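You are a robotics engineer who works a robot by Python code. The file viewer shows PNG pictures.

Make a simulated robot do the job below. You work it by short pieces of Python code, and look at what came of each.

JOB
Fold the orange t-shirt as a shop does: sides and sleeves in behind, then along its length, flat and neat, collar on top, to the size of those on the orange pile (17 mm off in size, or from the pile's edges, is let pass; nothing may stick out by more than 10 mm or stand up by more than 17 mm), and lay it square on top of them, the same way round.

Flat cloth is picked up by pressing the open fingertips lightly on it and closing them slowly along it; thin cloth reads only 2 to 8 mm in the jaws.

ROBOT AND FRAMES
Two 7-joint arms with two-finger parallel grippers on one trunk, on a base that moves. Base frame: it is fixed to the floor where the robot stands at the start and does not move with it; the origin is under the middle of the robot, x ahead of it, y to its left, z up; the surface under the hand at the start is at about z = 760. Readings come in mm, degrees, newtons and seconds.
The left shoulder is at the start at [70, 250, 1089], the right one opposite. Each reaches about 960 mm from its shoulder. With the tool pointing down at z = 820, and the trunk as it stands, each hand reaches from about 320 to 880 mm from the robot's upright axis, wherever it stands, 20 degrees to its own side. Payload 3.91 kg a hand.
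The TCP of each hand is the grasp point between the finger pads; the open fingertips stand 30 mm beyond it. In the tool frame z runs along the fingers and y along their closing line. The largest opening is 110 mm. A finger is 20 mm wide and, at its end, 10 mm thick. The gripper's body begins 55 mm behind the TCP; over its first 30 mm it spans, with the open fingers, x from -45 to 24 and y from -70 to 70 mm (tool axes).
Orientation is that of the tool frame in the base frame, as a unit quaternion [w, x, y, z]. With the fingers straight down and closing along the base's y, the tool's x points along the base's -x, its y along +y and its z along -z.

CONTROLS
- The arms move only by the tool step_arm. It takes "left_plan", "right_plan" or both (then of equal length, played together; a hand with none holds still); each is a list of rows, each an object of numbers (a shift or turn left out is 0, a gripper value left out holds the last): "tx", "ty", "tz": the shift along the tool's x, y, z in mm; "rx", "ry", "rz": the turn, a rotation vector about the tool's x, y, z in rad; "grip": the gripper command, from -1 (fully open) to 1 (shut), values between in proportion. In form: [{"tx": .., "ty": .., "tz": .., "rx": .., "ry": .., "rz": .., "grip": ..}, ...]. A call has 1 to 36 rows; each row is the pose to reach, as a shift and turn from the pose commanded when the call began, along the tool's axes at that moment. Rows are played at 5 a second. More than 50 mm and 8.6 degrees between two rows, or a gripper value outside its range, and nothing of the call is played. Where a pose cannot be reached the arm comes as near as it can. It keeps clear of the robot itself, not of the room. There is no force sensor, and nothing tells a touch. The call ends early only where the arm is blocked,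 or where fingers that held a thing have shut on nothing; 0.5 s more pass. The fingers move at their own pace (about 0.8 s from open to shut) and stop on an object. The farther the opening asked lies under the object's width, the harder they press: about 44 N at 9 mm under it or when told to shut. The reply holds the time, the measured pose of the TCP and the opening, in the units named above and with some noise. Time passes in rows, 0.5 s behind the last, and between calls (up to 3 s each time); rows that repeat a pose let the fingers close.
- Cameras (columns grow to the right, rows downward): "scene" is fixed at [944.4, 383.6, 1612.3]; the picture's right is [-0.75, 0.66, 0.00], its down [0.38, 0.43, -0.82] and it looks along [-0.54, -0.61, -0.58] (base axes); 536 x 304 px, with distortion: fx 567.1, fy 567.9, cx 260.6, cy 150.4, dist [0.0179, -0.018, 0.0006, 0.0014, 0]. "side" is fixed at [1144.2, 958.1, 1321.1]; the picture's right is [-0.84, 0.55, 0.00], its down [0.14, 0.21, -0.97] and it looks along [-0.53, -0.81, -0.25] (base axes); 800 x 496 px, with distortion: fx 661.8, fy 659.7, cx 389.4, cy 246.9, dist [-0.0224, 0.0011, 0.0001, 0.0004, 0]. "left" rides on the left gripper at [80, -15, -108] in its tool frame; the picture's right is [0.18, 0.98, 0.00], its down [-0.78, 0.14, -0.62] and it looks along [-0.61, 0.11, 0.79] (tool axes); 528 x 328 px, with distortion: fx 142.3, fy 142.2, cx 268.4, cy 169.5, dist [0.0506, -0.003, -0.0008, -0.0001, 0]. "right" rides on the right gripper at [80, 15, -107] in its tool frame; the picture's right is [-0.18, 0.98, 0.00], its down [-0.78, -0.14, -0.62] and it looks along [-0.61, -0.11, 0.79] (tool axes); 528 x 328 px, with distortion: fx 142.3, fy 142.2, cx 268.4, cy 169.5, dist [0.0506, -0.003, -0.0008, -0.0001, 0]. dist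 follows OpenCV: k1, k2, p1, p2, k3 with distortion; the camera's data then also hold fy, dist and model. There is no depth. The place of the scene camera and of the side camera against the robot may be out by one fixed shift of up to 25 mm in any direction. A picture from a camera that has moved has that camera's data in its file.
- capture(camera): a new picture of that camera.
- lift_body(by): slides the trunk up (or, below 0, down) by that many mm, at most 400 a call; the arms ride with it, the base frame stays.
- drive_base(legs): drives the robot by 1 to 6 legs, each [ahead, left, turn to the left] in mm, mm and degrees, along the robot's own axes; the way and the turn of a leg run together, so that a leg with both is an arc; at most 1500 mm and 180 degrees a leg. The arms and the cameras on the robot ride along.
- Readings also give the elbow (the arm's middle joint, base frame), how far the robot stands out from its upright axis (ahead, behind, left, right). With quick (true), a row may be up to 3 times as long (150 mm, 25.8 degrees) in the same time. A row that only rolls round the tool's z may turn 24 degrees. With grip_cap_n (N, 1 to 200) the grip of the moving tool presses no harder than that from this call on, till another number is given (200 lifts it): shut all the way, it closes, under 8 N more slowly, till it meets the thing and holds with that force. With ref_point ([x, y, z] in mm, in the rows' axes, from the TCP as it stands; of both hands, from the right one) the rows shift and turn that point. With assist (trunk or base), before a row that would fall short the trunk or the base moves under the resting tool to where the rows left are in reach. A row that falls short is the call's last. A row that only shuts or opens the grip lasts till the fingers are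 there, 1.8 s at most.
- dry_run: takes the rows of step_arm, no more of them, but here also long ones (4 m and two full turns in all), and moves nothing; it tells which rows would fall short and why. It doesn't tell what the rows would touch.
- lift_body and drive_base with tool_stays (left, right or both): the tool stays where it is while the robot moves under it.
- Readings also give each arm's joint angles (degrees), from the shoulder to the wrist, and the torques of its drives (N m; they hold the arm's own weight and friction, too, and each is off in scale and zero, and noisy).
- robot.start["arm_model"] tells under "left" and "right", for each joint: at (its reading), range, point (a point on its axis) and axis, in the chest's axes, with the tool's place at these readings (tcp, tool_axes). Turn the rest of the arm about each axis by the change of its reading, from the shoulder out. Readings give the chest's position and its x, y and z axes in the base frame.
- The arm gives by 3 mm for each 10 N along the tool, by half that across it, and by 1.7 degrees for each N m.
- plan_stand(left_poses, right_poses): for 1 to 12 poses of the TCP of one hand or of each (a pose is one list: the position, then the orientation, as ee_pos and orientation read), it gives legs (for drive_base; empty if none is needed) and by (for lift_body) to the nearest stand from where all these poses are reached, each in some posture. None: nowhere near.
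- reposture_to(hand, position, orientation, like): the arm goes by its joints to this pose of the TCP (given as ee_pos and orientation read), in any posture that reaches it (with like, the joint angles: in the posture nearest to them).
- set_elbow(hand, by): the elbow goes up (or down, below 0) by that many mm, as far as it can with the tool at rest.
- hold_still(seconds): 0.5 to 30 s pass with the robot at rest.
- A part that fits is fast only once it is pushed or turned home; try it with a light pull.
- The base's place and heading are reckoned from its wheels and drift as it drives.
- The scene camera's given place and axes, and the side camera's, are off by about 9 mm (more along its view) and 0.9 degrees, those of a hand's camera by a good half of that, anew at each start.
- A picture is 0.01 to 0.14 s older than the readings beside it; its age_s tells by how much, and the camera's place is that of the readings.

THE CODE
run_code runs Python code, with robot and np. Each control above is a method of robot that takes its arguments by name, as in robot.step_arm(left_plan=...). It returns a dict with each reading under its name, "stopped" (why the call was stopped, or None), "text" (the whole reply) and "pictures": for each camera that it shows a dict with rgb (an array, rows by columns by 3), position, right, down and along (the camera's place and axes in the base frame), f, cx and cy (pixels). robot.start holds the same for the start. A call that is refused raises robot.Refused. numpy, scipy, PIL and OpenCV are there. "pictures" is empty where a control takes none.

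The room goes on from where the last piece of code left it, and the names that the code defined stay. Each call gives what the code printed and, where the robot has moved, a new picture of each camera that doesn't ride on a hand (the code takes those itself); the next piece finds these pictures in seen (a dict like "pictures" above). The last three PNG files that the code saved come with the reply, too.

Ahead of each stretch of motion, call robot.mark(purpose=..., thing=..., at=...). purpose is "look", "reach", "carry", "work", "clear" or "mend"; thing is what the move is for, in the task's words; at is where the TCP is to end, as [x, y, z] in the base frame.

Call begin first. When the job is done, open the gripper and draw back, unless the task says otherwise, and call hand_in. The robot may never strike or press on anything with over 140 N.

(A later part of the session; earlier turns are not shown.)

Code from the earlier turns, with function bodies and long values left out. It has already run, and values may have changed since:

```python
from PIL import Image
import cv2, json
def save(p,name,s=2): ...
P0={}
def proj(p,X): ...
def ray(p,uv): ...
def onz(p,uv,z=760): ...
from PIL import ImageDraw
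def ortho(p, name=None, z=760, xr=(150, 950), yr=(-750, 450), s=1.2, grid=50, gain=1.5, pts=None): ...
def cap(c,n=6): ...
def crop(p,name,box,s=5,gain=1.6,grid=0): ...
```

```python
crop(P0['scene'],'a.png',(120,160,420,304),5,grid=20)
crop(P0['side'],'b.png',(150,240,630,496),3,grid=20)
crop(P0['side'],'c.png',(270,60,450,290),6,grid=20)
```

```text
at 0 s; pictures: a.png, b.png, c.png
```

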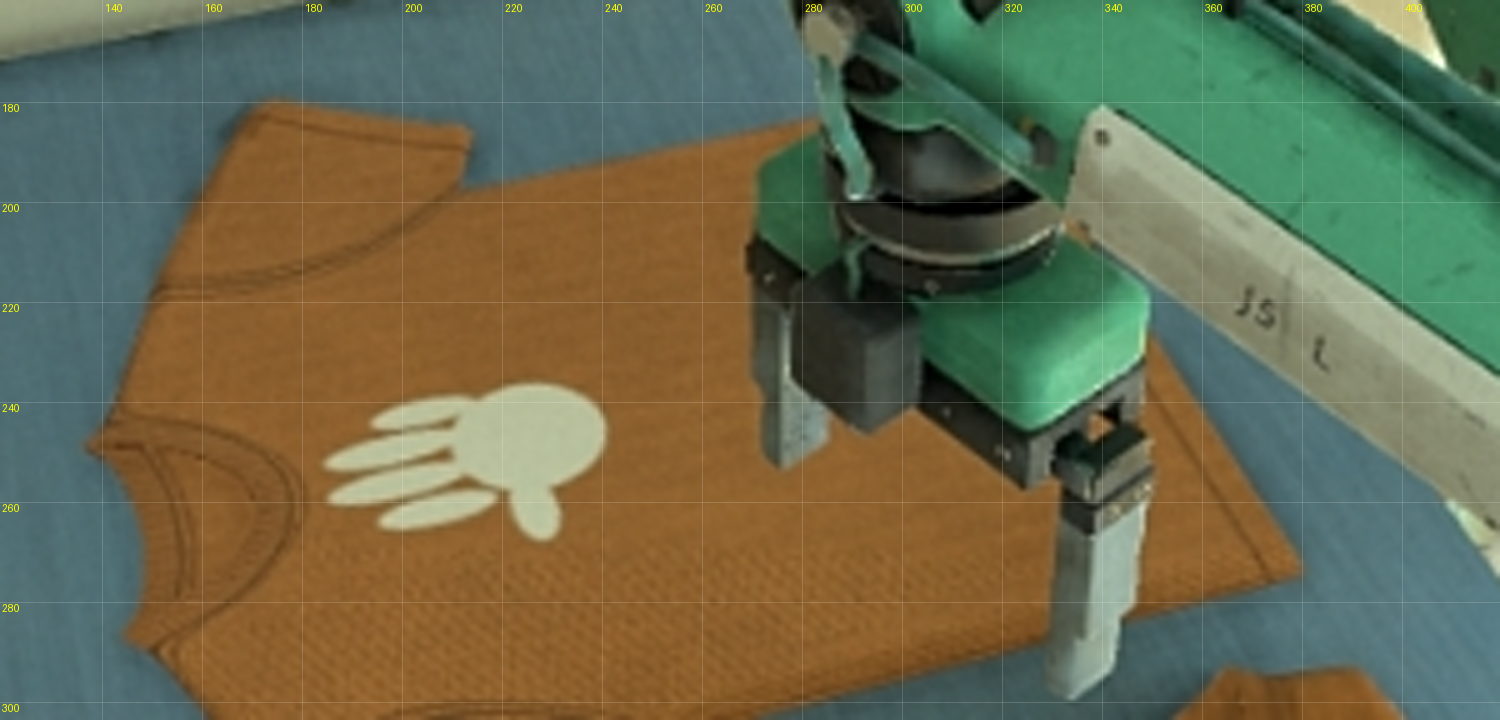

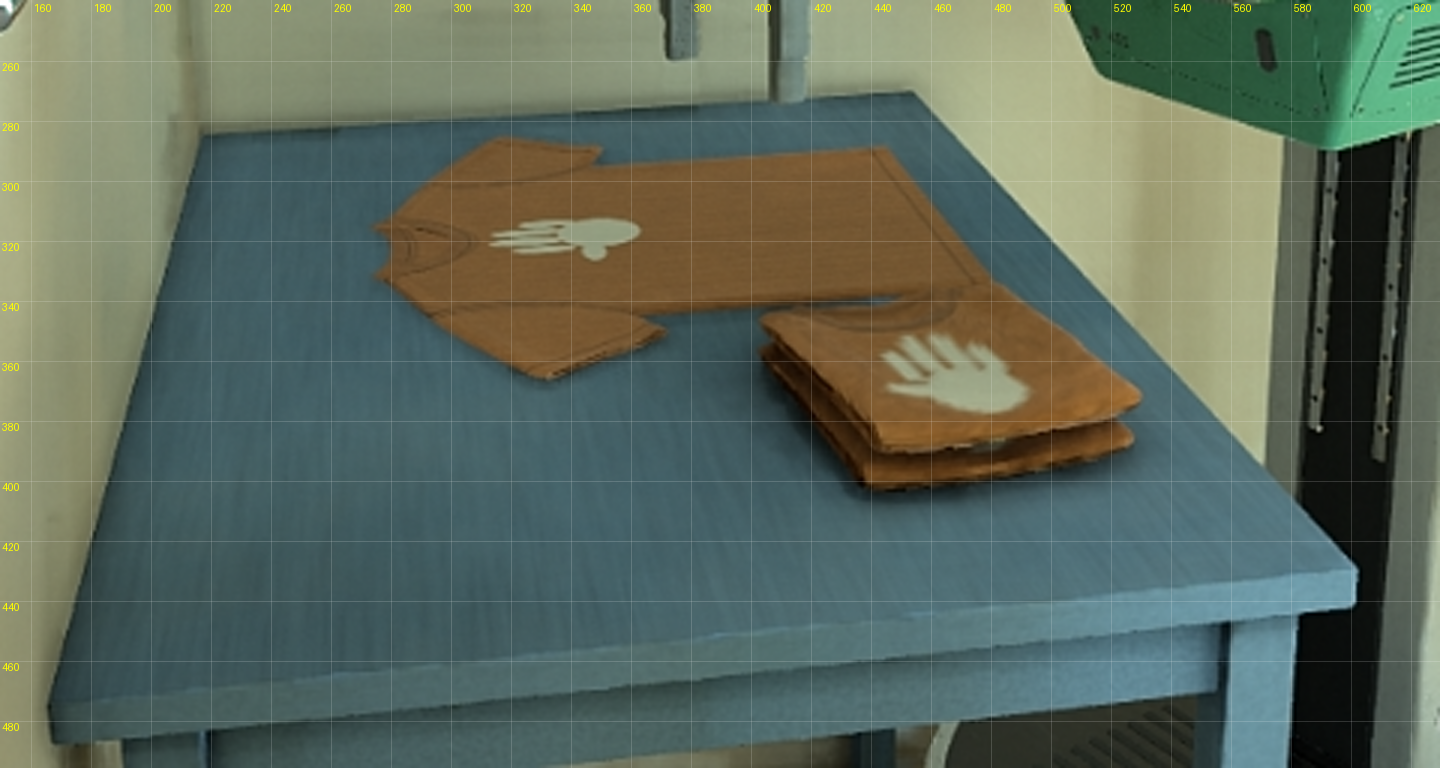

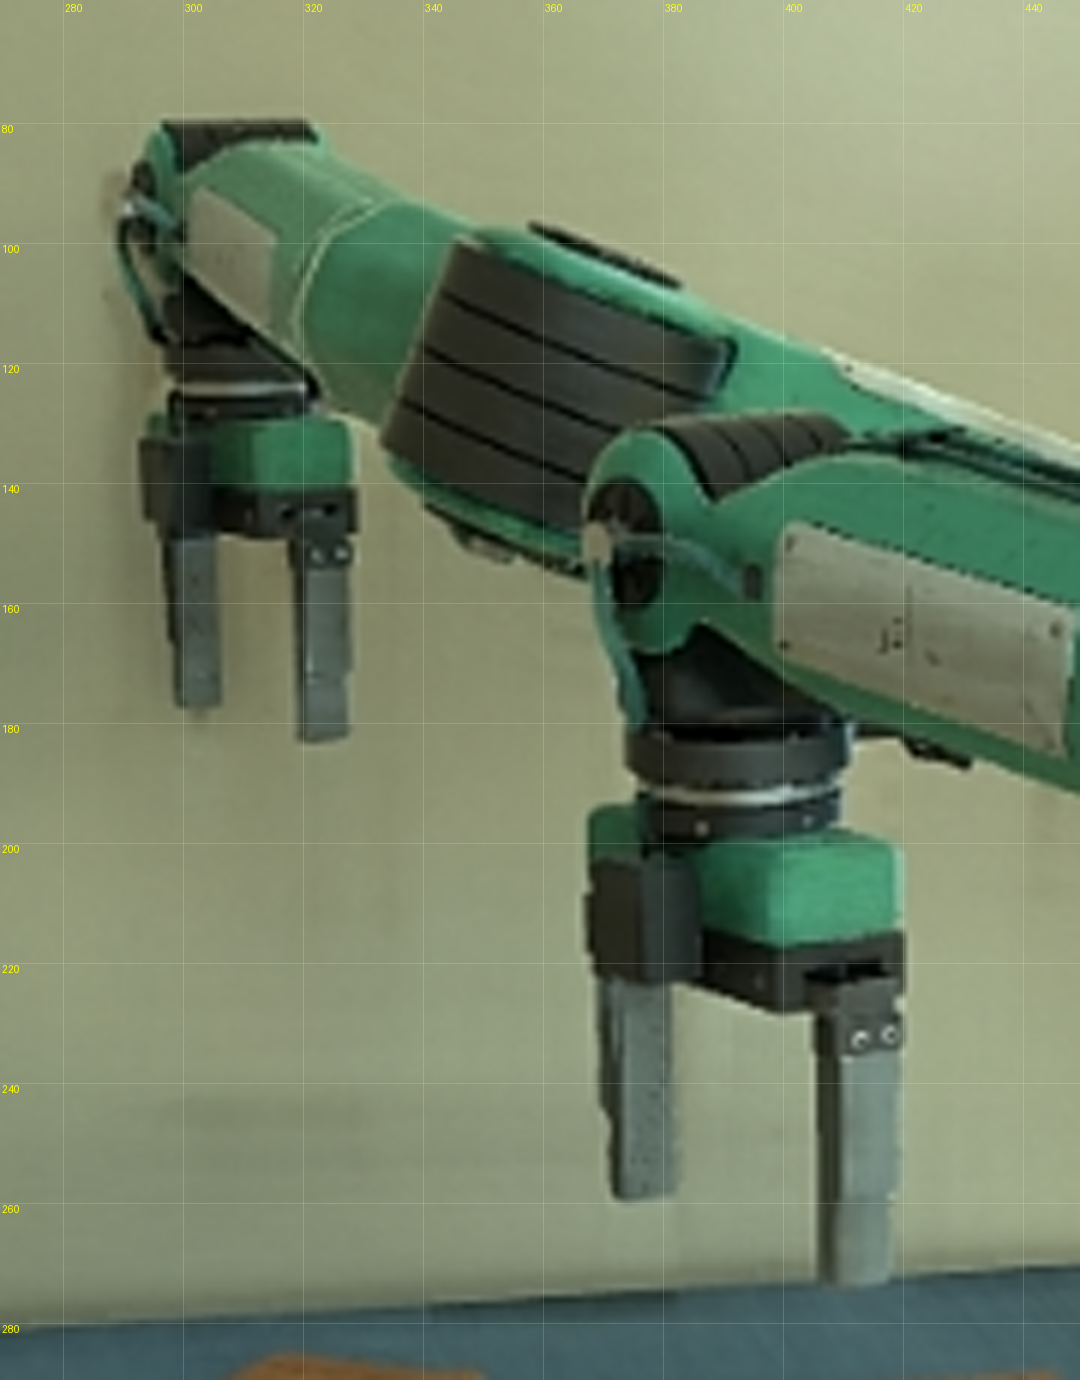

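```python
from scipy.spatial.transform import Rotation as Rot
from scipy.optimize import least_squares
def q2R(q): return Rot.from_quat([q[1],q[2],q[3],q[0]]).as_matrix()
def R2q(R):
    q=Rot.from_matrix(R).as_quat(); return [q[3],q[0],q[1],q[2]]
def px(x0,y0,s): return lambda U,V:(x0+U/s-.5,y0+V/s-.5)
a=px(260,265,5);b=px(150,240,3);c_=px(270,60,6);l=px(0,0,3);r_=px(220,0,5);sc=px(120,160,5);s3=px(0,0,3)
obs={'side':{'Rst':a(277,103),'Rsb':a(455,121),'Rap':a(435,152),'Rh':a(930,120),'Rc':a(72,255),'Lc':a(72,337),'Lst':a(362,508),'Lsb':a(565,428),'Lap':a(522,402),'mf':a(264,283),
 'Tfr':b(203,135),'Tnr':b(912,92),'Tnl':b(1357,567),'Tfl':b(50,707),'fL-':c_(645,1195),'fL+':c_(855,1281),'fR-':c_(197,705),'fR+':c_(323,739),
 'pA':a(922,622),'pB':a(1352,538),'pC':a(718,405),'pD':a(1105,342),'pthumb':a(927,520),'pmid':a(950,437)},
 'left':{'Rc':l(216,297),'Lc':l(408,385),'Lst':l(702,413),'Lsb':l(682,269),'Lap':l(625,258),'mf':l(333,237),'Tnl':l(1508,125),'pA':l(1040,372),'pB':l(1302,45),'pC':l(797,268),'pct':l(782,176),'pthumb':l(1008,317),'pmid':l(952,168)},
 'right':{'Rst':r_(224,490),'Rsb':r_(386,300),'Rap':r_(443,362),'Lap':r_(1028,506),'Lsb':r_(1122,497),'Lst':r_(1047,680),'mf':r_(648,630),'Tfr':r_(48,833),'Tfl':r_(1075,1015),'pC':r_(1430,420),'pct':r_(1452,312)},
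 'scene':{'Rst':sc(262,100),'Rsb':sc(472,128),'Rap':sc(462,190),'Rc':sc(85,446),'Lc':sc(124,636),'mf':sc(327,499),'Lh':sc(1303,573),'Tfr':s3(172,551),'fL-':sc(795,455),'fL+':sc(1082,683),'fR-':s3(440,190),'fR+':s3(535,248),'pD':sc(1355,668)}}
st=robot.start
fix={}
for h,H in (('left','L'),('right','R')):
    R=q2R(st[h+'_orientation']); p=np.array(st[h+'_ee_pos'])
    fix['f'+H+'-']=p+R@[0,-60,30]; fix['f'+H+'+']=p+R@[0,60,30]
names=sorted({k for o in obs.values() for k in o})
cams=list(obs)
def adj(p,d):
    q=dict(p); R=Rot.from_rotvec(d[3:6]).as_matrix()
    q['position']=p['position']+d[:3]
    for k in ('right','down','along'): q[k]=R@p[k]
    return q
X0=[]
for n in names:
    if n in fix: X0.append(fix[n]); continue
    c=[c for c in cams if n in obs[c]][0]; X0.append(onz(P0[c],[obs[c][n]],800 if n[0]=='p' else 762)[0])
def res(v):
    D=v[:24].reshape(4,6); zt=v[24]; X=dict(zip(names,v[25:].reshape(-1,3))); o=[]
    for i,c in enumerate(cams):
        q=adj(P0[c],D[i])
        for n,uv in obs[c].items(): o+=list((proj(q,X[n])-uv)/(1.5 if n[0]=='p' else 0.7))
        o+=list(D[i,:3]/(14 if c in('side','scene') else 4))+list(D[i,3:]/np.radians(.7 if c in('side','scene') else .45))
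    for n in names:
        if n in fix: o+=list((X[n]-fix[n])/3)
        elif n[0]=='T': o.append((X[n][2]-zt)/.5)
        elif n[0]!='p': o.append((X[n][2]-zt-4)/2)
    o.append((zt-760)/5)
    return np.array(o)
s=least_squares(res,np.r_[np.zeros(24),760,np.ravel(X0)],loss='soft_l1',x_scale='jac')
np.set_printoptions(precision=1,suppress=True,linewidth=160)
D0=s.x[:24].reshape(4,6);XX=dict(zip(names,s.x[25:].reshape(-1,3)))
print(s.cost,s.x[24])
for i,c in enumerate(cams): print(c,D0[i,:3],np.degrees(D0[i,3:])*10)
for n in names: print(n,XX[n],[ (c,proj(adj(P0[c],D0[cams.index(c)]),XX[n])-obs[c][n]) for c in cams if n in obs[c]])
```

```text
12.816633012786053 757.8872901514144
side [7.4 5.8 1.8] [-0.9 -8.8  2.4]
left [ 2.4 -3.9  2.3] [-2.4 -0.7 -2. ]
right [-2.3  0.8  0.8] [ 3.2 -1.5  1.7]
scene [ -8.1 -13.9   1. ] [-4.5 -2.5  6.4]
Lap [ 492.9 -173.5  761.2] [('side', array([-0.3, -0. ])), ('left', array([ 0.1, -0.8])), ('right', array([0.2, 1. ]))]
Lc [ 622.3 -352.2  761.6] [('side', array([-0.1, -0.1])), ('left', array([-0.,  0.])), ('scene', array([0.1, 0.1]))]
Lh [252.4 -71.5 761.9] [('scene', array([0., 0.]))]
Lsb [ 493.4 -134.7  763.2] [('side', array([0.4, 0. ])), ('left', array([0.1, 0.3])), ('right', array([-0.4, -0.2]))]
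Lst [ 600.3 -117.4  762.2] [('side', array([-0.5, -0.2])), ('left', array([ 0.5, -0.1])), ('right', array([-0.1, -0.7]))]
Rap [ 361.6 -482.5  761.5] [('side', array([0., 0.])), ('right', array([ 0.2, -0.1])), ('scene', array([-0.2, -0.1]))]
Rc [ 579.5 -453.3  760.8] [('side', array([-0.3, -0.3])), ('left', array([0.1, 0.1])), ('scene', array([ 0.3, -0.1]))]
Rh [ 118.5 -375.2  761.9] [('side', array([ 0., -0.]))]
Rsb [ 332.7 -511.1  764.7] [('side', array([0.2, 0.3])), ('right', array([-0.4,  0.2])), ('scene', array([0.2, 0.3]))]
Rst [ 395.6 -600.   763. ] [('side', array([-0.2,  0.3])), ('right', array([ 0.1, -0.7])), ('scene', array([-0.4,  0. ]))]
Tfl [973.9  70.5 757.8] [('side', array([ 0.1, -0.1])), ('right', array([0.1, 0.5]))]
Tfr [ 609.4 -779.4  757.8] [('side', array([ 0.1, -0. ])), ('right', array([0.2, 0.2])), ('scene', array([-0. , -0.2]))]
Tnl [345.5 337.5 757.8] [('side', array([-0.2,  0. ])), ('left', array([0.1, 0. ]))]
Tnr [ -12.6 -507.4  757.9] [('side', array([ 0., -0.]))]
fL+ [501.6  22.6 972.2] [('side', array([0.1, 0.2])), ('scene', array([-0.1, -0.1]))]
fL- [501.7 -98.8 971.4] [('side', array([-0.3,  0.2])), ('scene', array([ 0.2, -0.1]))]
fR+ [ 392.2 -529.9 1056.5] [('side', array([ 0.1, -0.2])), ('scene', array([-0.2,  0. ]))]
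fR- [ 393.6 -650.4 1056.5] [('side', array([-0. , -0.2])), ('scene', array([ 0.1, -0.1]))]
mf [ 522.1 -358.9  762.2] [('side', array([0.2, 0.3])), ('left', array([-0.4,  0.1])), ('right', array([0.1, 0.1])), ('scene', array([0. , 0.3]))]
pA [509.8 133.  791.1] [('side', array([ 1.1, -0.1])), ('left', array([-0.9,  0.6]))]
pB [342.6 170.7 793.2] [('side', array([ 0.9, -0.5])), ('left', array([-0.4,  0.1]))]
pC [472.2 -56.  795. ] [('side', array([-0.9,  0.6])), ('left', array([-0.3, -0.1])), ('right', array([ 0.5, -0.3]))]
pD [306.7  -9.7 800.9] [('side', array([ 0.7, -0.3])), ('scene', array([-0.6,  0.3]))]
pct [430.  -71.6 787.9] [('left', array([-0.1,  0.2])), ('right', array([-0. , -0.3]))]
pmid [410.3  21.8 795.5] [('side', array([ 1.4, -0.2])), ('left', array([-0.7,  0.4]))]
pthumb [475.   87.4 802.6] [('side', array([ 0.1, -0. ])), ('left', array([-0.1,  0.1]))]
at 0 s; pictures: none, as the robot has not moved
```

```python
import time
DC={c:D0[i] for i,c in enumerate(cams)}
# hand camera corrections kept in the camera's own axes
HC={}
for h in ('left','right'):
    p=P0[h]; B=np.stack([p['right'],p['down'],p['along']],1); HC[h]=(B.T@DC[h][:3],B.T@DC[h][3:])
def fixcam(p,c):
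    if c in HC:
        B=np.stack([p['right'],p['down'],p['along']],1); return adj(p,np.r_[B@HC[c][0],B@HC[c][1]])
    return adj(p,DC[c])
C0={c:fixcam(P0[c],c) for c in cams}
ang=np.radians(-23.2); EU=np.array([np.cos(ang),np.sin(ang),0]); EV=np.array([-np.sin(ang),np.cos(ang),0]); EZ=np.array([0,0,1.])
OT=np.array([-12.6,-507.4,0]); RT=np.stack([EU,EV,EZ],1); ZT=758
def T2B(p): return OT+np.asarray(p,float)@RT.T
def B2T(p): return (np.asarray(p,float)-OT)@RT
def orthoT(p,name=None,z=762,ur=(-50,700),vr=(-30,950),s=1.4,grid=50,gain=1.5,pts=None,lines=None):
    us=ur[1]-np.arange(int((ur[1]-ur[0])*s))/s; vs=vr[1]-np.arange(int((vr[1]-vr[0])*s))/s
    U,V=np.meshgrid(us,vs,indexing='ij')
    uv=proj(p,T2B(np.stack([U,V,np.full_like(U,z)],-1))).astype(np.float32)
    im=cv2.remap(p['rgb'].astype(np.float32),uv[...,0],uv[...,1],cv2.INTER_CUBIC)
    I=Image.fromarray(np.clip(im*gain,0,255).astype(np.uint8)); D=ImageDraw.Draw(I,'RGBA')
    if grid:
        for x in range(int(np.ceil(ur[0]/grid)*grid),ur[1]+1,grid):
            v=(ur[1]-x)*s; D.line([(0,v),(I.width,v)],fill=(255,255,255,70 if x%100==0 else 30)); D.text((2,v),str(x),fill=(255,255,0))
        for y in range(int(np.ceil(vr[0]/grid)*grid),vr[1]+1,grid):
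            u=(vr[1]-y)*s; D.line([(u,0),(u,I.height)],fill=(255,255,255,70 if y%100==0 else 30)); D.text((u+2,2),str(y),fill=(255,255,0))
    f=lambda q:((vr[1]-q[1])*s,(ur[1]-q[0])*s)
    for q in (pts if pts is not None else []):
        u,v=f(q); D.ellipse([u-3,v-3,u+3,v+3],outline=(0,255,255))
    for L in (lines or []): D.line([f(q) for q in L],fill=(0,255,255,160))
    if name: I.save(name)
    return I
for n in names: print(n,B2T(XX[n]))
print('robot',B2T([0,0,0]))
def hcat(ims,name):
    W=sum(i.width for i in ims);H=max(i.height for i in ims);I=Image.new('RGB',(W,H));x=0
    for i in ims: I.paste(i,(x,0));x+=i.width
    I.save(name)
hcat([orthoT(C0[c],z=796,ur=(20,320),vr=(530,830),s=2.6,grid=20) for c in('left','side')],'a.png')
orthoT(C0['scene'],'b.png',ur=(0,620),vr=(0,650),s=1.8)
crop(P0['side'],'c.png',(0,0,400,496),2.5,grid=20)
```

```text
Lap [333.1 506.  761.2]
Lc [522.4 392.8 761.6]
Lh [ 71.8 505.1 761.9]
Lsb [318.2 541.9 763.2]
Lst [409.7 599.9 762.2]
Rap [334.2 170.3 761.5]
Rc [522.9 283.  760.8]
Rh [ 68.4 173.2 761.9]
Rsb [318.9 132.6 764.7]
Rst [411.6  75.7 763. ]
Tfl [679.1 919.7 757.8]
Tfr [678.9  -5.  757.8]
Tnl [ -3.7 917.6 757.8]
Tnr [ -0.   -0.  757.9]
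fL+ [263.8 689.7 972.2]
fL- [311.7 578.1 971.4]
fR+ [ 380.9  138.8 1056.5]
fR- [ 429.7   28.5 1056.5]
mf [433.  347.1 762.2]
pA [227.9 794.4 791.1]
pB [ 59.3 763.2 793.2]
pC [267.7 605.9 795. ]
pD [ 97.4 583.3 800.9]
pct [235.2 574.9 787.9]
pmid [180.2 653.  795.5]
pthumb [213.8 738.8 802.6]
robot [-188.3  471.3    0. ]
at 0 s; pictures: a.png, b.png, c.png
```

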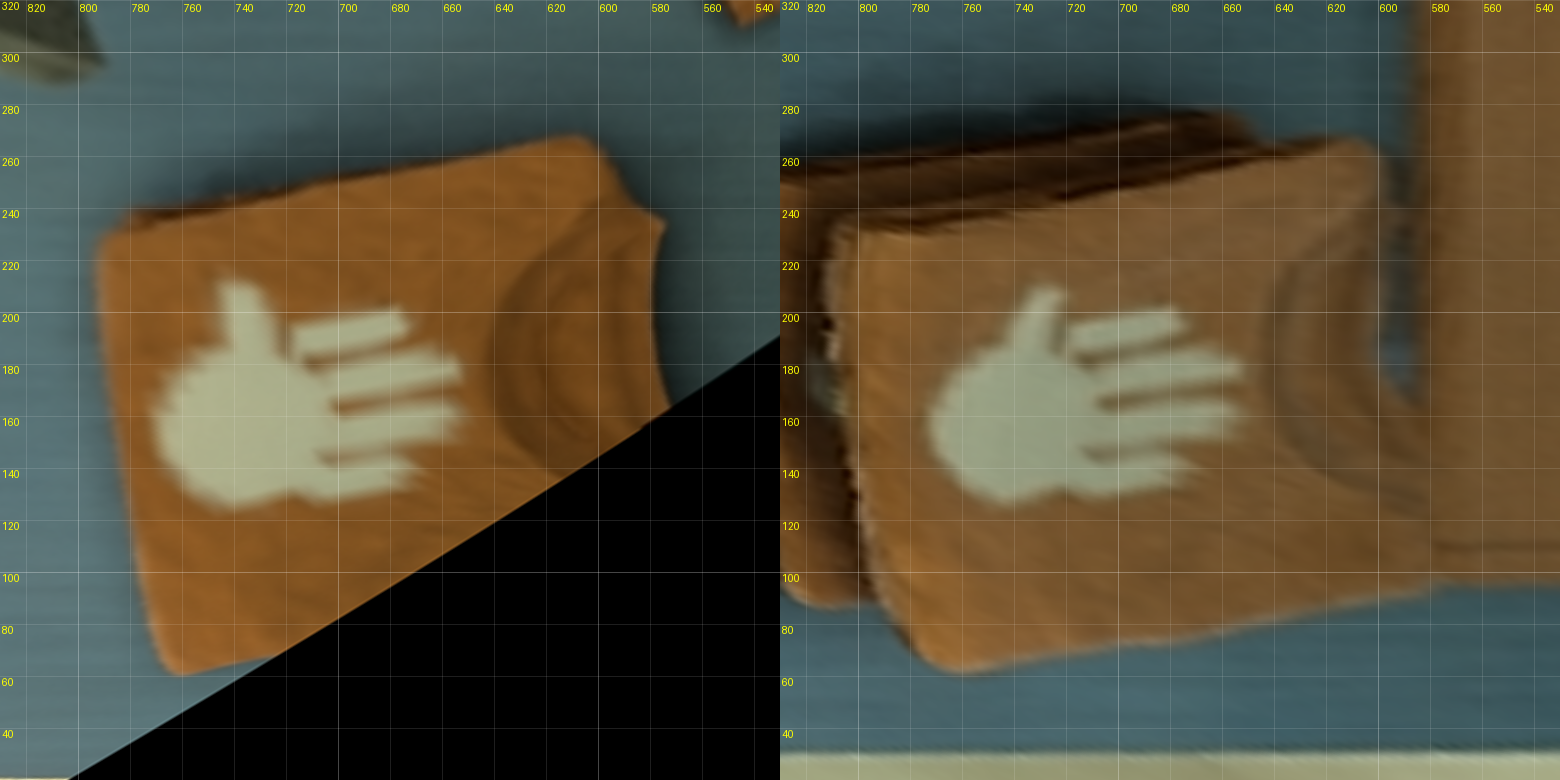

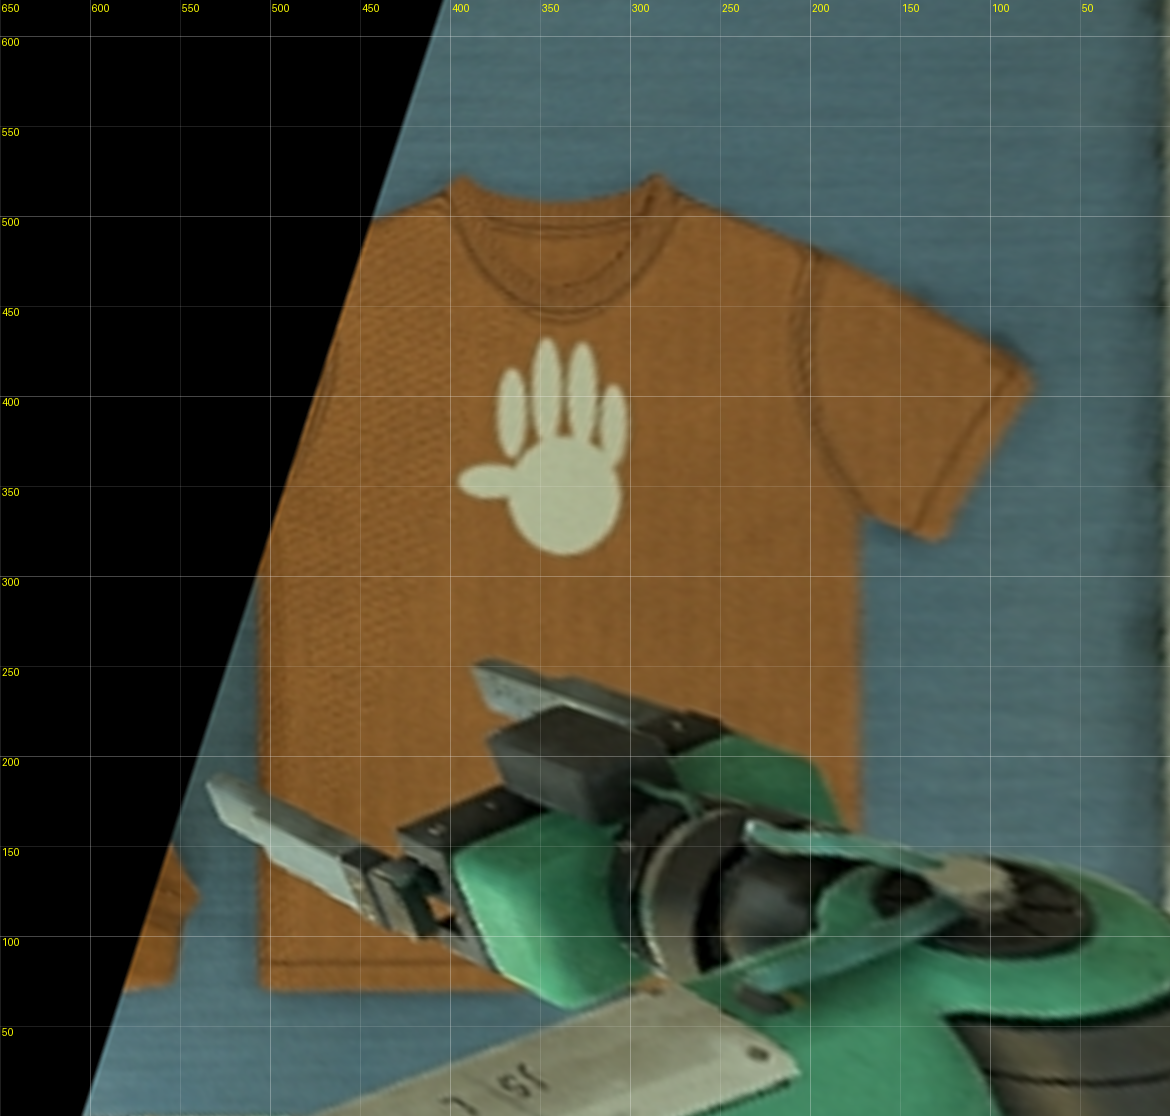

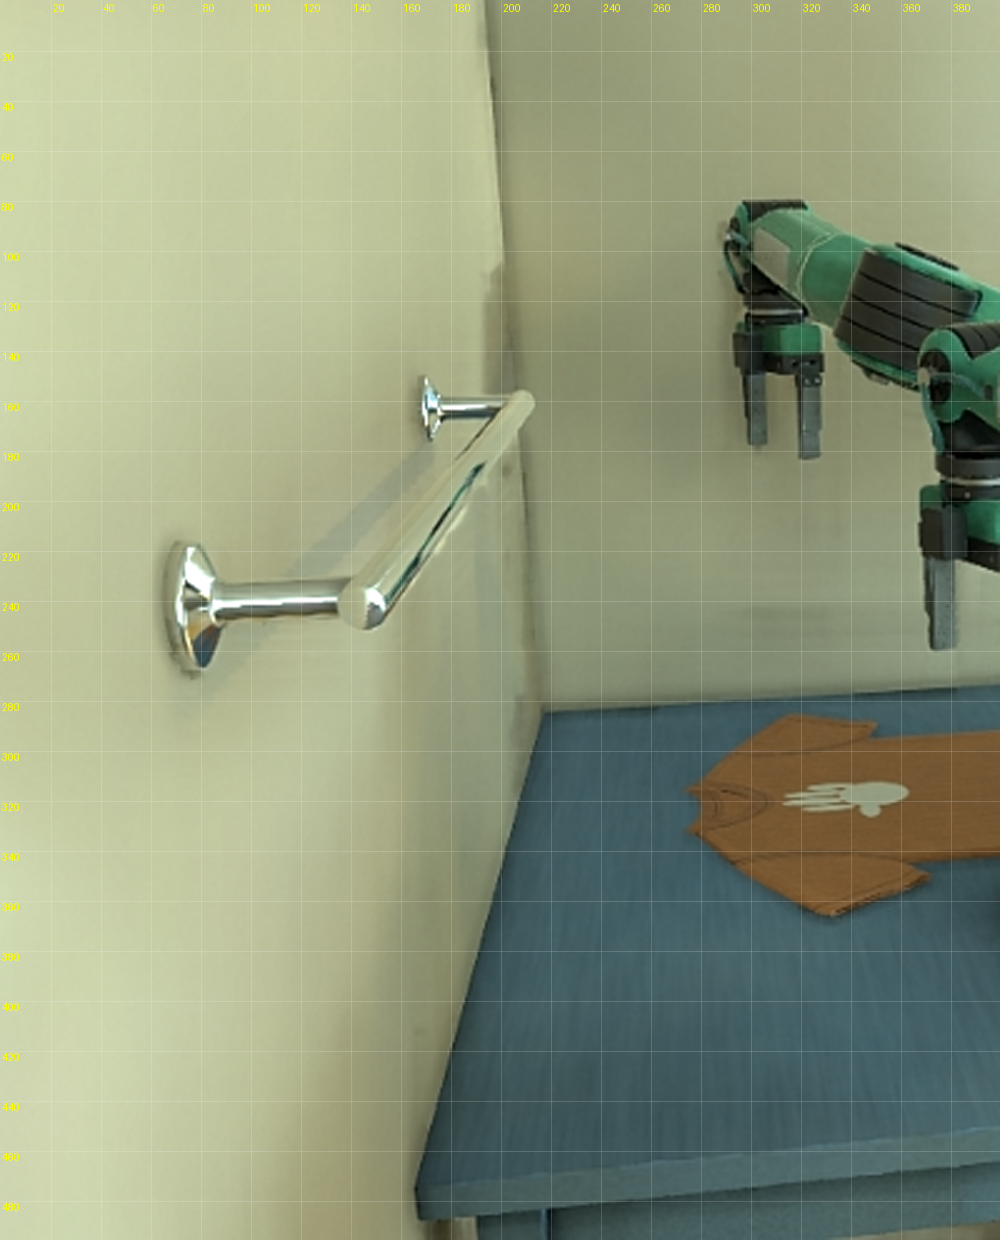

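```python
cc=px(0,0,2.5)
def onu(p,uv,u):
    d=ray(p,[uv])[0]@RT; o=B2T(p['position']); return o+d*(u-o[0])/d[0]
for uw in (685,695):
    print(uw,onu(C0['side'],cc(185,606),uw),onu(C0['side'],cc(427,408),uw))
for ur_ in (590,600,610,620): print(ur_,onu(C0['side'],cc(365,607),ur_),onu(C0['side'],cc(522,402),ur_),onu(C0['scene'],s3(147,575),ur_))
d=robot.dry_run(right_plan=[{'tx':-100,'ty':200,'tz':100},{'tx':-240,'ty':280,'tz':280}])
print({k:v for k,v in d.items() if k!='pictures'})
import os,shutil; print(os.cpu_count(),shutil.which('gcc'),shutil.which('cc'))
try:
    import numba; print('numba')
except Exception as e: print(e)
```

```text
685 [ 685.  1170.5 1174.3] [ 685.   562.1 1171.8]
695 [ 695.  1137.6 1166.7] [ 695.   497.9 1164. ]
590 [ 590.  1319.5 1205.8] [ 590.   832.1 1205.9] [ 590.   753.1 1298.1]
600 [ 600.  1270.1 1194. ] [ 600.   733.8 1194.2] [ 600.   685.7 1248.3]
610 [ 610.  1220.7 1182.2] [ 610.   635.5 1182.4] [ 610.   618.3 1198.5]
620 [ 620.  1171.4 1170.5] [ 620.   537.2 1170.7] [ 620.   550.9 1148.8]
{'stopped': None, 'text': 'every row is in reach', 'every row is in reach': ''}
2 None None
No module named 'numba'
at 0 s; pictures: scene, side
```

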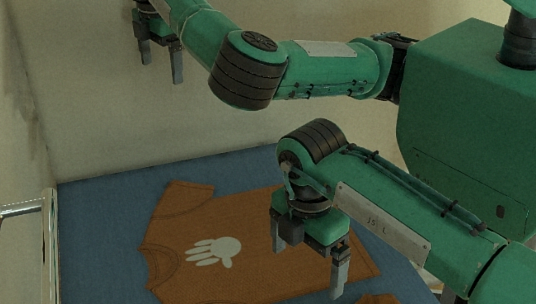

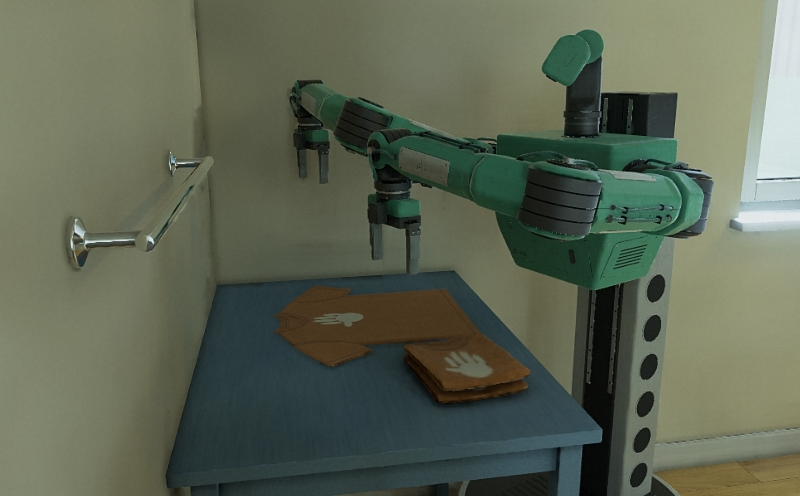

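```python
AM=robot.start['arm_model']
def rv(a,t):
    a=np.asarray(a,float); a=a/np.linalg.norm(a); K=np.array([[0,-a[2],a[1]],[a[2],0,-a[0]],[-a[1],a[0],0]])
    return np.eye(3)+np.sin(t)*K+(1-np.cos(t))*K@K
def fk(h,q):
    m=AM[h]; R=np.eye(3); t=np.zeros(3); pts=[]; axs=[]
    for i in range(7):
        p=np.array(m['point'][i]); pts.append(R@p+t); axs.append(R@np.array(m['axis'][i]))
        Ri=rv(m['axis'][i],np.radians(q[i]-m['at'][i])); t=R@(p-Ri@p)+t; R=R@Ri
    return R@np.array(m['tcp'])+t, R@np.array(m['tool_axes']).T, np.array(pts), np.array(axs)
for h in ('left','right'):
    p,R,pts,axs=fk(h,np.zeros(7)); print(h,p,R,pts,axs,sep='\n')
    p,R,pts,axs=fk(h,st[h+'_joint angles']); CA=np.array(st['chest axes']).T
    print(CA@p+st['chest position'],st[h+'_ee_pos'],CA@pts[3]+st['chest position'],st[h+'_elbow'])
crop(P0['side'],'a.png',(440,0,800,496),2.5,grid=20)
```

```text
left
[  69.4  250.1 -959.8]
[[-1. -0.  0.]
 [-0.  1. -0.]
 [-0. -0. -1.]]
[[  65.5  175.4    0.4]
 [  65.6  251.     0.3]
 [  66.   250.9 -119.7]
 [  87.2  250.6 -399.6]
 [  67.7  250.6 -518.1]
 [  68.7  250.3 -769.8]
 [  68.9  250.3 -824.8]]
[[ 0. -1.  0.]
 [ 1.  0.  0.]
 [-0.  0.  1.]
 [-0. -1.  0.]
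 [-0.  0.  1.]
 [ 0. -1.  0.]
 [-0.  0.  1.]]
[ 497.9  -37.5 1003.5] [501.8, -38.6, 1000.7] [ 458.2  328.2 1149.4] [458.0, 328.0, 1149.2]
right
[  69.5 -249.9 -959.1]
[[-1. -0.  0.]
 [ 0.  1. -0.]
 [-0. -0. -1.]]
[[  65.5 -173.4    0.8]
 [  65.4 -249.     0.9]
 [  66.  -249.2 -119.2]
 [  87.1 -249.4 -399.1]
 [  67.6 -249.5 -517.5]
 [  68.6 -249.8 -769.1]
 [  68.9 -249.7 -824.1]]
[[ 0. -1.  0.]
 [-1. -0. -0.]
 [ 0. -0. -1.]
 [-0. -1.  0.]
 [ 0. -0. -1.]
 [-0. -1.  0.]
 [ 0. -0. -1.]]
[ 388.  -589.2 1090.8] [392.6, -590.4, 1088.3] [ 447.  -227.7 1222.8] [446.9, -227.0, 1222.1]
at 0 s; pictures: a.png
```

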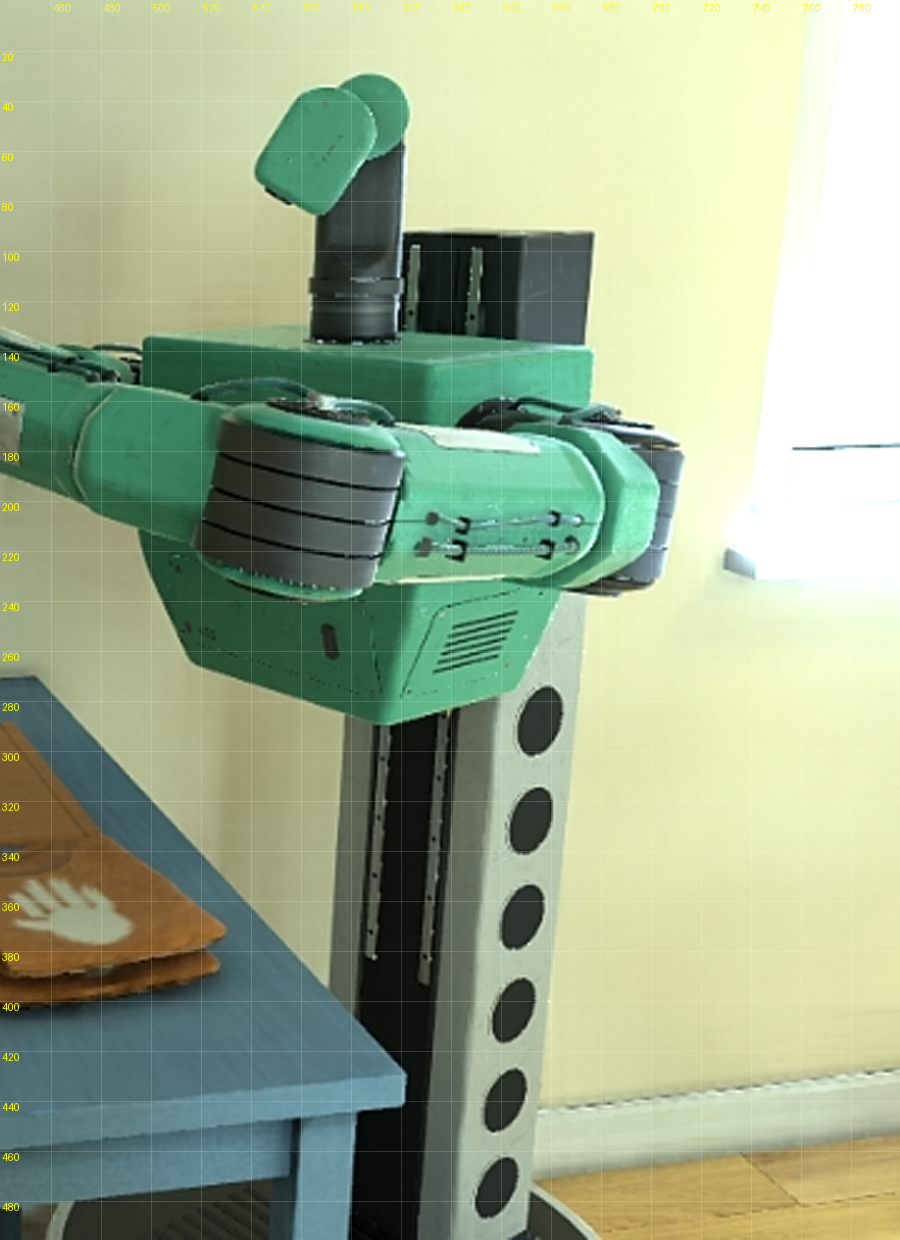

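```python
def toolR(yaw=0,tilt=0,tdir=90):
    # table frame; yaw 0: tool x = -u, y = +v, z down. tilt: fingers lean to point toward azimuth tdir (deg from u)
    R=rv([0,0,1],np.radians(yaw))@np.diag([-1.,1,-1])
    a=np.radians(tdir); d=np.array([np.cos(a),np.sin(a),0])
    return rv(np.cross([0,0,-1.],d),np.radians(tilt))@R
def chestT(stn):
    u,v,hd,z=stn; return np.array([u,v,z])+rv([0,0,1],np.radians(hd))@[5,0,0],rv([0,0,1],np.radians(hd))
def swiv(h,pts):
    S,E,W=pts[1],pts[3],pts[5]; a=(W-S)/np.linalg.norm(W-S); dn=np.array([0,0,-1.])+a*a[2]; dn/=np.linalg.norm(dn)
    o=np.cross(dn,a)*(1 if h=='right' else -1); e=E-S
    return np.degrees(np.arctan2(e@o,e@dn))
def ik(h,p,R,phi,stn,q0=None):
    c,Rc=chestT(stn); pc=Rc.T@(np.asarray(p)-c); Rr=Rc.T@R
    sg=1 if h=='right' else -1
    if q0 is None: q0=np.array([40+phi*.45,10,-phi*.9,60,0,0,0.])
    def f(q):
        a,B,pts,_=fk(h,q)
        return np.r_[a-pc,200*Rot.from_matrix(B@Rr.T).as_rotvec(),2*(((swiv(h,pts)-phi)+180)%360-180)]
    lim=np.array(AM[h]['range']); best=None
    for w in ([q0[4],q0[5],q0[6]],[phi*.9,-80,0],[-phi*.9,-80,0]):
        q=np.clip(np.r_[q0[:4],w],lim[:,0]+1,lim[:,1]-1)
        s=least_squares(f,q,bounds=(lim[:,0],lim[:,1]),max_nfev=30)
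        if best is None or s.cost<best.cost: best=s
        if s.cost<1: break
    a,B,pts,_=fk(h,best.x)
    return best.x,best.cost<1,pts@Rc.T+c
print(swiv('right',fk('right',st['right_joint angles'])[2]),swiv('left',fk('left',st['left_joint angles'])[2]))
def segd(a,b,c,d):
    t=np.linspace(0,1,15)[:,None]; A=a+(b-a)*t; C=c+(d-c)*t
    return np.linalg.norm(A[:,None]-C[None],axis=2).min()
def tip2tcp(p,R): return np.asarray(p,float)-30*R[:,2]
t0=time.time()
for stn in [(-200,420,5,1150)]:
  for nm,pr,pl,tl in [('grasp',(497,426,760),(82,426,760),0),('high',(485,620,1125),(70,620,1125),15),('mid',(485,450,940),(70,450,940),15),('rel',(485,290,770),(70,290,770),20),('slv',(395,630,760),(70,540,760),0),('slvrel',(395,305,775),(70,385,770),35)]:
    R=toolR(0,tl,90); ql,ok,PL=ik('left',tip2tcp(pl,R),R,100,stn)
    print(nm,'L',ok,ql)
    for phi in (0,30,60,90,120):
        q,ok,Pp=ik('right',tip2tcp(pr,R),R,phi,stn)
        cl=min(segd(Pp[1],Pp[3],PL[5],tip2tcp(pl,R)-55*R[:,2]),segd(Pp[3],Pp[5],PL[5],tip2tcp(pl,R)-55*R[:,2]))
        print('   ',phi,ok,q,'elb',Pp[3],'cl',round(cl))
print(time.time()-t0)
```

```text
-96.27708352303866 90.84546409747131
grasp L True [  84.4    6.3 -117.1  126.7   68.3  -71.6  120.2]
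    0 True [  43.4  -12.1  -12.4   63.6   -0.  -108.5   22.3] elb [166.4 290.5 881.7] cl 157
    30 True [  49.8    1.5  -37.8   63.6   29.9 -104.2   38.7] elb [207.4 207.1 905.8] cl 230
    60 True [ 61.6  10.9 -65.1  63.5  57.  -93.   50.6] elb [249.  150.9 971.4] cl 273
    90 True [ 76.8  13.6 -94.4  63.5  81.9 -77.8  56.3] elb [ 280.1  136.8 1061.1] cl 297
    120 True [  91.3    8.7 -123.2   63.5  107.7  -61.6   54.8] elb [ 292.3  168.6 1150.8] cl 305
high L True [ 119.2   38.   -77.8  138.5  130.4 -106.4   99. ]
    0 False [  82.6  -23.   -12.4   44.5   28.  -115.    45. ] elb [ 242.7  369.6 1124.2] cl 294
    30 True [  86.4  -17.8  -29.9   42.9   46.7 -112.3   51.5] elb [ 257.2  342.4 1146. ] cl 314
    60 True [  93.8  -10.2  -56.3   42.9   76.2 -102.4   57.1] elb [ 271.9  298.7 1189.2] cl 336
    90 True [103.7  -6.5 -83.   42.9 104.  -91.1  57.1] elb [ 267.8  276.5 1248.2] cl 336
    120 True [ 114.2   -7.7 -109.9   42.9  132.2  -81.2   51.8] elb [ 245.8  281.7 1307.2] cl 317
mid L True [ 98.7   3.6 -95.2 130.5 101.6 -93.6 120.8]
    0 False [  51.7   -6.5  -15.3   77.6   27.4 -115.    35.8] elb [210.6 256.3 921.2] cl 199
    30 True [  58.9    4.5  -32.8   76.2   48.9 -113.1   48.3] elb [243.9 187.9 960. ] cl 227
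    60 True [ 71.8  16.8 -59.6  76.2  74.6 -96.2  57.6] elb [ 271.3  111.6 1041. ] cl 246
    90 True [ 89.9  21.5 -89.9  76.2  97.8 -77.2  58.9] elb [ 281.2   83.6 1151.7] cl 251
    120 True [ 108.    16.9 -120.2   76.2  123.8  -59.3   51.6] elb [ 270.8  111.4 1262.4] cl 246
rel L False [  82.8  -23.  -112.6   97.4   89.9  -88.7  116.7]
    0 True [  35.6    0.8    1.2   79.2   21.6 -112.2   12.3] elb [141.9 193.5 838.3] cl 41
    30 True [  39.1   18.7  -23.3   79.2   49.2 -100.7   29. ] elb [157.6  79.5 867.8] cl 100
    60 True [ 51.6  33.2 -52.7  79.2  72.3 -83.5  38.6] elb [186.4  -2.8 948.4] cl 152
    90 True [ 73.1  39.2 -89.4  79.2  94.4 -64.   41. ] elb [ 220.5  -31.5 1058.5] cl 190
    120 True [  94.7   33.5 -126.2   79.2  121.4  -45.2   33.6] elb [ 250.8    1.1 1168.6] cl 213
slv L True [  82.8   26.3 -121.   138.6   59.3  -73.3  113.6]
    0 False [  42.1  -23.   -31.6   59.8    7.4 -104.9   45. ] elb [134.3 365.6 893. ] cl 170
    30 True [  51.1  -16.2  -49.8   56.5   29.6 -101.5   56.4] elb [184.4 330.5 923.5] cl 214
    60 True [ 63.3  -9.8 -73.9  56.4  57.1 -91.4  67.1] elb [235.5 295.6 981.8] cl 255
    90 True [ 77.   -8.9 -98.5  56.4  82.9 -77.7  72.1] elb [ 265.1  292.7 1061.3] cl 275
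    120 True [  89.9  -13.7 -122.8   56.5  109.8  -63.2   70.4] elb [ 265.4  322.4 1140.9] cl 280
slvrel L True [  81.4  -18.5 -116.4  102.6   93.5  -99.6  118.7]
    0 True [  22.2    1.8    4.6   97.2   38.9 -113.9   18.2] elb [ 63.8 178.3 789.1] cl 110
    30 True [ 24.6  23.2 -17.   97.2  62.  -95.9  33.4] elb [ 77.3  40.9 823.4] cl 175
    60 True [ 37.7  41.8 -45.2  97.2  80.5 -73.9  40.9] elb [113.9 -59.6 917.2] cl 224
    90 True [ 66.3  50.7 -87.1  97.2  99.7 -50.7  40.8] elb [ 163.8  -96.4 1045.2] cl 254
    120 True [  96.5   43.6 -130.5   97.2  130.7  -29.6   25.6] elb [ 213.6  -59.5 1173.3] cl 267
0.9791467189788818
at 0 s; pictures: none, as the robot has not moved
```

```python
KEY=[('A',(484,246,760),(82,246,760),-180,0,0,0),
('B',(500,430,1130),(210,140,1130),-135,45,25,-45),
('C',(530,530,1115),(530,122,1115),-90,90,35,0),
('D',(150,530,770),(150,122,770),-90,90,35,0),
('E',(490,445,760),(395,122,760),-90,90,0,0),
('F',(165,445,775),(260,122,770),-90,90,40,0),
('G',(315,115,762),(165,115,762),-180,0,0,0),
('H',(315,530,780),(165,530,780),-180,0,35,-90),
('I',(315,325,770),(165,325,770),-180,0,0,0)]
def evalkeys(stn,keys,phl=(60,90),phr=(-30,-15,0,20)):
  for nm,pl,pr,yl,yr,tl,td in keys:
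    for h,p,y,phs in (('left',pl,yl,phl),('right',pr,yr,phr)):
        R=toolR(y,tl,td)
        for phi in phs:
            q0=np.array([40+phi*.45,10,-phi*.9,60,phi*.8,-80,(y+phi*.5) if h=='left' else (-y+phi*.5)]); q0[6]=np.clip(q0[6],-170,170)
            q,ok,Pp=ik(h,tip2tcp(p,R),R,phi,stn,q0)
            print(nm,h[0],phi,'ok ' if ok else 'NO ',q.round(),'elb',Pp[3].round(),'d',round(np.linalg.norm(Pp[5]-Pp[1])))
evalkeys((-210,430,-10,1250),KEY)
```

```text
A l 60 ok  [  64.  -15.  -71.   20.   57.  -75. -135.] elb [ 222.  484. 1088.] d 766
A l 90 ok  [  69.  -15.  -99.   20.   86.  -70. -133.] elb [ 232.  485. 1110.] d 766
A r -30 ok  [ -20.  -19.  -10.  126.  -22. -107.  -13.] elb [-269.  321.  889.] d 387
A r -15 ok  [ -17.   -6.  -17.  126.  -11. -111.    1.] elb [-270.  238.  865.] d 387
A r 0 ok  [ -12.    6.  -25.  126.   -0. -112.   15.] elb [-255.  153.  857.] d 387
A r 20 ok  [  -3.   20.  -37.  126.   15. -110.   35.] elb [-211.   47.  872.] d 387
B l 60 ok  [ 74.  30. -54.  92.  67. -94. -73.] elb [ 275.  786. 1163.] d 563
B l 90 ok  [ 97.  36. -89.  92.  87. -72. -68.] elb [ 268.  825. 1293.] d 563
B r -30 NO  [  21.  -23.  -12.  140.  -54. -115.  -87.] elb [ -5. 303. 917.] d 304
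B r -15 NO  [  21.  -23.  -13.  139.  -55. -115.  -86.] elb [ -5. 304. 917.] d 306
B r 0 NO  [  22.  -23.  -14.  139.  -57. -115.  -86.] elb [ -4. 304. 918.] d 308
B r 20 NO  [  58.   46.  -39.  137.   66. -115.   10.] elb [  17. -144. 1111.] d 322
C l 60 ok  [ 67.  35. -52. 101.  43. -99. -34.] elb [ 251.  826. 1133.] d 521
C l 90 ok  [ 94.  43. -89. 101.  61. -80. -20.] elb [ 249.  866. 1275.] d 521
C r -30 ok  [  56.  -23.   20.   86.  -23. -101. -114.] elb [ 156.  265. 1060.] d 592
C r -15 ok  [  53.  -14.    8.   86.  -10. -104. -104.] elb [ 153.  208. 1037.] d 591
C r 0 ok  [  53.   -4.   -3.   86.    3. -104.  -93.] elb [ 148.  144. 1028.] d 592
C r 20 ok  [  55.    9.  -18.   86.   20. -101.  -79.] elb [ 140.   60. 1043.] d 592
D l 60 ok  [ 30.  43. -95. 132.  -8. -95.  12.] elb [ 98. 892. 984.] d 351
D l 90 ok  [  61.   33. -129.  132.    6.  -96.   40.] elb [ 230.  813. 1072.] d 351
D r -30 NO  [ -21.  -23.   16.  129.    6.  -73. -128.] elb [-272.  341.  898.] d 369
D r -15 ok  [ -23.  -15.   11.  129.    8.  -72. -119.] elb [-300.  291.  886.] d 369
D r 0 ok  [ -25.   -2.    3.  129.    8.  -70. -104.] elb [-330.  208.  879.] d 369
D r 20 ok  [-25.  16.  -7. 129.   8. -67. -84.] elb [-341.   92.  891.] d 369
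E l 60 ok  [ 53.  17. -63.  61.  53. -85. -42.] elb [ 232.  707. 1026.] d 683
E l 90 ok  [ 68.  20. -94.  61.  77. -70. -35.] elb [ 274.  717. 1109.] d 683
E r -30 ok  [  32.  -19.   21.   74.  -27.  -99. -113.] elb [ 53. 259. 940.] d 641
E r -15 ok  [  30.  -11.    8.   74.  -14. -102. -104.] elb [ 40. 209. 920.] d 641
E r 0 ok  [  30.   -3.   -4.   74.   -0. -103.  -95.] elb [ 32. 154. 914.] d 641
E r 20 ok  [  32.    9.  -21.   74.   18. -101.  -82.] elb [ 31.  80. 926.] d 641
F l 60 ok  [  40.   27. -104.  124.   -4. -104.   19.] elb [161. 788. 970.] d 396
F l 90 ok  [  65.   16. -129.  124.   14. -101.   47.] elb [ 261.  697. 1074.] d 396
F r -30 NO  [  -8.  -23.   17.  117.    3.  -69. -127.] elb [-185.  326.  881.] d 438
F r -15 ok  [ -10.  -12.    8.  117.    5.  -68. -114.] elb [-216.  261.  862.] d 438
F r 0 ok  [ -11.    0.   -0.  117.    7.  -67. -100.] elb [-237.  181.  854.] d 438
F r 20 ok  [ -9.  16. -12. 117.   8. -65. -81.] elb [-242.   72.  867.] d 438
G l 60 ok  [  58.  -21.  -81.   40.   55.  -80. -109.] elb [ 183.  453. 1058.] d 738
G l 90 ok  [  68.  -21. -106.   40.   82.  -70. -105.] elb [ 208.  446. 1111.] d 738
G r -30 NO  [   1.  -23.   17.  116.  -24. -109.  -36.] elb [-129.  316.  881.] d 444
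G r -15 ok  [  -1.  -12.    8.  116.  -13. -112.  -24.] elb [-157.  251.  859.] d 444
G r 0 ok  [  -2.   -0.   -1.  116.   -0. -114.   -9.] elb [-177.  171.  850.] d 444
G r 20 ok  [  -0.   16.  -13.  116.   17. -111.    9.] elb [-183.   63.  866.] d 444
H l 60 ok  [  17.   44.  -37.  104.   71.  -66. -139.] elb [ 49. 914. 973.] d 504
H l 90 ok  [  47.   56.  -81.  104.   84.  -42. -133.] elb [ 134.  951. 1092.] d 504
H r -30 NO  [   3.  -23.  -57.   83.  -38. -115.   35.] elb [-126.  336.  890.] d 605
H r -15 NO  [   5.  -23.  -58.   80.  -34. -115.   37.] elb [-108.  333.  892.] d 615
H r 0 NO  [   9.  -23.  -61.   77.  -29. -115.   41.] elb [-85. 330. 896.] d 629
H r 20 NO  [  25.  -22.  -73.   67.    0. -115.   58.] elb [  3. 312. 925.] d 665
I l 60 ok  [  50.   13.  -75.   85.   51.  -90. -103.] elb [ 216.  682. 1001.] d 594
I l 90 ok  [  70.   13. -103.   85.   71.  -72.  -93.] elb [ 279.  673. 1112.] d 594
I r -30 ok  [  -9.  -23.  -18.  113.  -26. -109.   -3.] elb [-190.  338.  886.] d 461
I r -15 ok  [  -4.  -12.  -25.  113.  -13. -113.   10.] elb [-177.  263.  861.] d 461
I r 0 ok  [   2.   -1.  -34.  113.   -0. -115.   24.] elb [-150.  187.  852.] d 461
I r 20 ok  [  12.   11.  -47.  113.   18. -112.   42.] elb [-98.  95. 867.] d 461
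at 0 s; pictures: none, as the robot has not moved
```

```python
GB=np.array([[x,y,z] for x in(-45,24) for y in(-70,70) for z in(-55,-120)]+[[95,y,-108] for y in(-30,30)]+[[x,y,30] for x in(-10,10) for y in(-65,65)],float)
def bodyT(h,q,stn):
    c,Rc=chestT(stn); p,R,pts,_=fk(h,q)
    return Rc@p+c,Rc@R,pts@Rc.T+c,(GB@R.T+p)@Rc.T+c
def pathinfo(h,qa,qb,stn,n=11):
    pa=bodyT(h,qa,stn)[0];pb=bodyT(h,qb,stn)[0]
    for t in np.linspace(0,1,n):
        q=np.array(qa)*(1-t)+np.array(qb)*t; p,R,pts,g=bodyT(h,q,stn)
        e=(pb-pa)/np.linalg.norm(pb-pa); s_=np.clip((p-pa)@e,0,np.linalg.norm(pb-pa))
        print(round(t,1),p.round(),'dev',round(np.linalg.norm(p-pa-s_*e)),'minv',round(min(g[:,1].min(),pts[3,1]-75,pts[5,1]-65)),'maxu',round(g[:,0].max()),'minz',round(g[:,2].min()),'elb',pts[3].round())
for stn in [(-185,560,-28,1300),(-200,520,-22,1300)]:
    print(stn); evalkeys(stn,KEY[:1],phl=(70,90),phr=(-15,0,20,40))
S0=(-188,471,23.1,1300)
pathinfo('right',st['right_joint angles'],(5,-12,-8,105,-8,-108,-8),S0)
```

```text
(-185, 560, -28, 1300)
A l 70 ok  [  63.  -12.  -78.    9.   68.  -67. -129.] elb [ 255.  496. 1130.] d 771
A l 90 ok  [  65.  -12.  -98.    9.   88.  -66. -129.] elb [ 257.  495. 1134.] d 771
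A r -15 ok  [ -10.   -9.   -8.  113.  -11. -104.  -24.] elb [-252.  391.  909.] d 458
A r 0 ok  [  -8.    2.  -17.  113.   -0. -105.  -11.] elb [-274.  314.  902.] d 458
A r 20 ok  [  -1.   17.  -30.  113.   15. -103.    7.] elb [-281.  207.  915.] d 458
A r 40 ok  [ 10.  30. -46. 113.  28. -97.  23.] elb [-261.  109.  954.] d 458
(-200, 520, -22, 1300)
A l 70 NO  [  64.  -16.  -82.    6.   72.  -65. -134.] elb [ 229.  480. 1135.] d 771
A l 90 NO  [  65.  -16. -102.    6.   92.  -64. -134.] elb [ 229.  480. 1135.] d 771
A r -15 ok  [ -13.   -9.  -10.  115.  -11. -104.  -17.] elb [-268.  346.  911.] d 446
A r 0 ok  [ -10.    3.  -19.  115.   -0. -105.   -3.] elb [-280.  266.  904.] d 446
A r 20 ok  [  -3.   18.  -32.  115.   14. -103.   15.] elb [-272.  158.  917.] d 446
A r 40 ok  [  8.  30. -48. 115.  27. -97.  31.] elb [-238.   61.  955.] d 446
0.0 [ 400.   82. 1304.] dev 0 minv 8 maxu 468 minz 1273 elb [ 312.  438. 1436.]
0.1 [ 383.    6. 1331.] dev 82 minv -62 maxu 476 minz 1277 elb [ 326.  449. 1368.]
0.2 [ 388.  -25. 1406.] dev 149 minv -79 maxu 494 minz 1355 elb [ 329.  456. 1299.]
0.3 [ 428.    6. 1489.] dev 202 minv -28 maxu 517 minz 1407 elb [ 320.  459. 1230.]
0.4 [ 498.   99. 1536.] dev 253 minv 62 maxu 568 minz 1416 elb [ 300.  457. 1162.]
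0.5 [ 574.  231. 1515.] dev 312 minv 208 maxu 646 minz 1370 elb [ 270.  451. 1099.]
0.6 [ 625.  371. 1418.] dev 372 minv 291 maxu 687 minz 1290 elb [ 229.  441. 1043.]
0.7 [ 625.  486. 1265.] dev 369 minv 345 maxu 678 minz 1166 elb [179. 427. 994.]
0.8 [ 564.  555. 1093.] dev 293 minv 335 maxu 612 minz 1043 elb [122. 410. 956.]
0.9 [450. 574. 942.] dev 161 minv 316 maxu 498 minz 899 elb [ 59. 391. 928.]
1.0 [305. 554. 842.] dev 0 minv 295 maxu 382 minz 808 elb [ -8. 370. 914.]
at 0 s; pictures: none, as the robot has not moved
```

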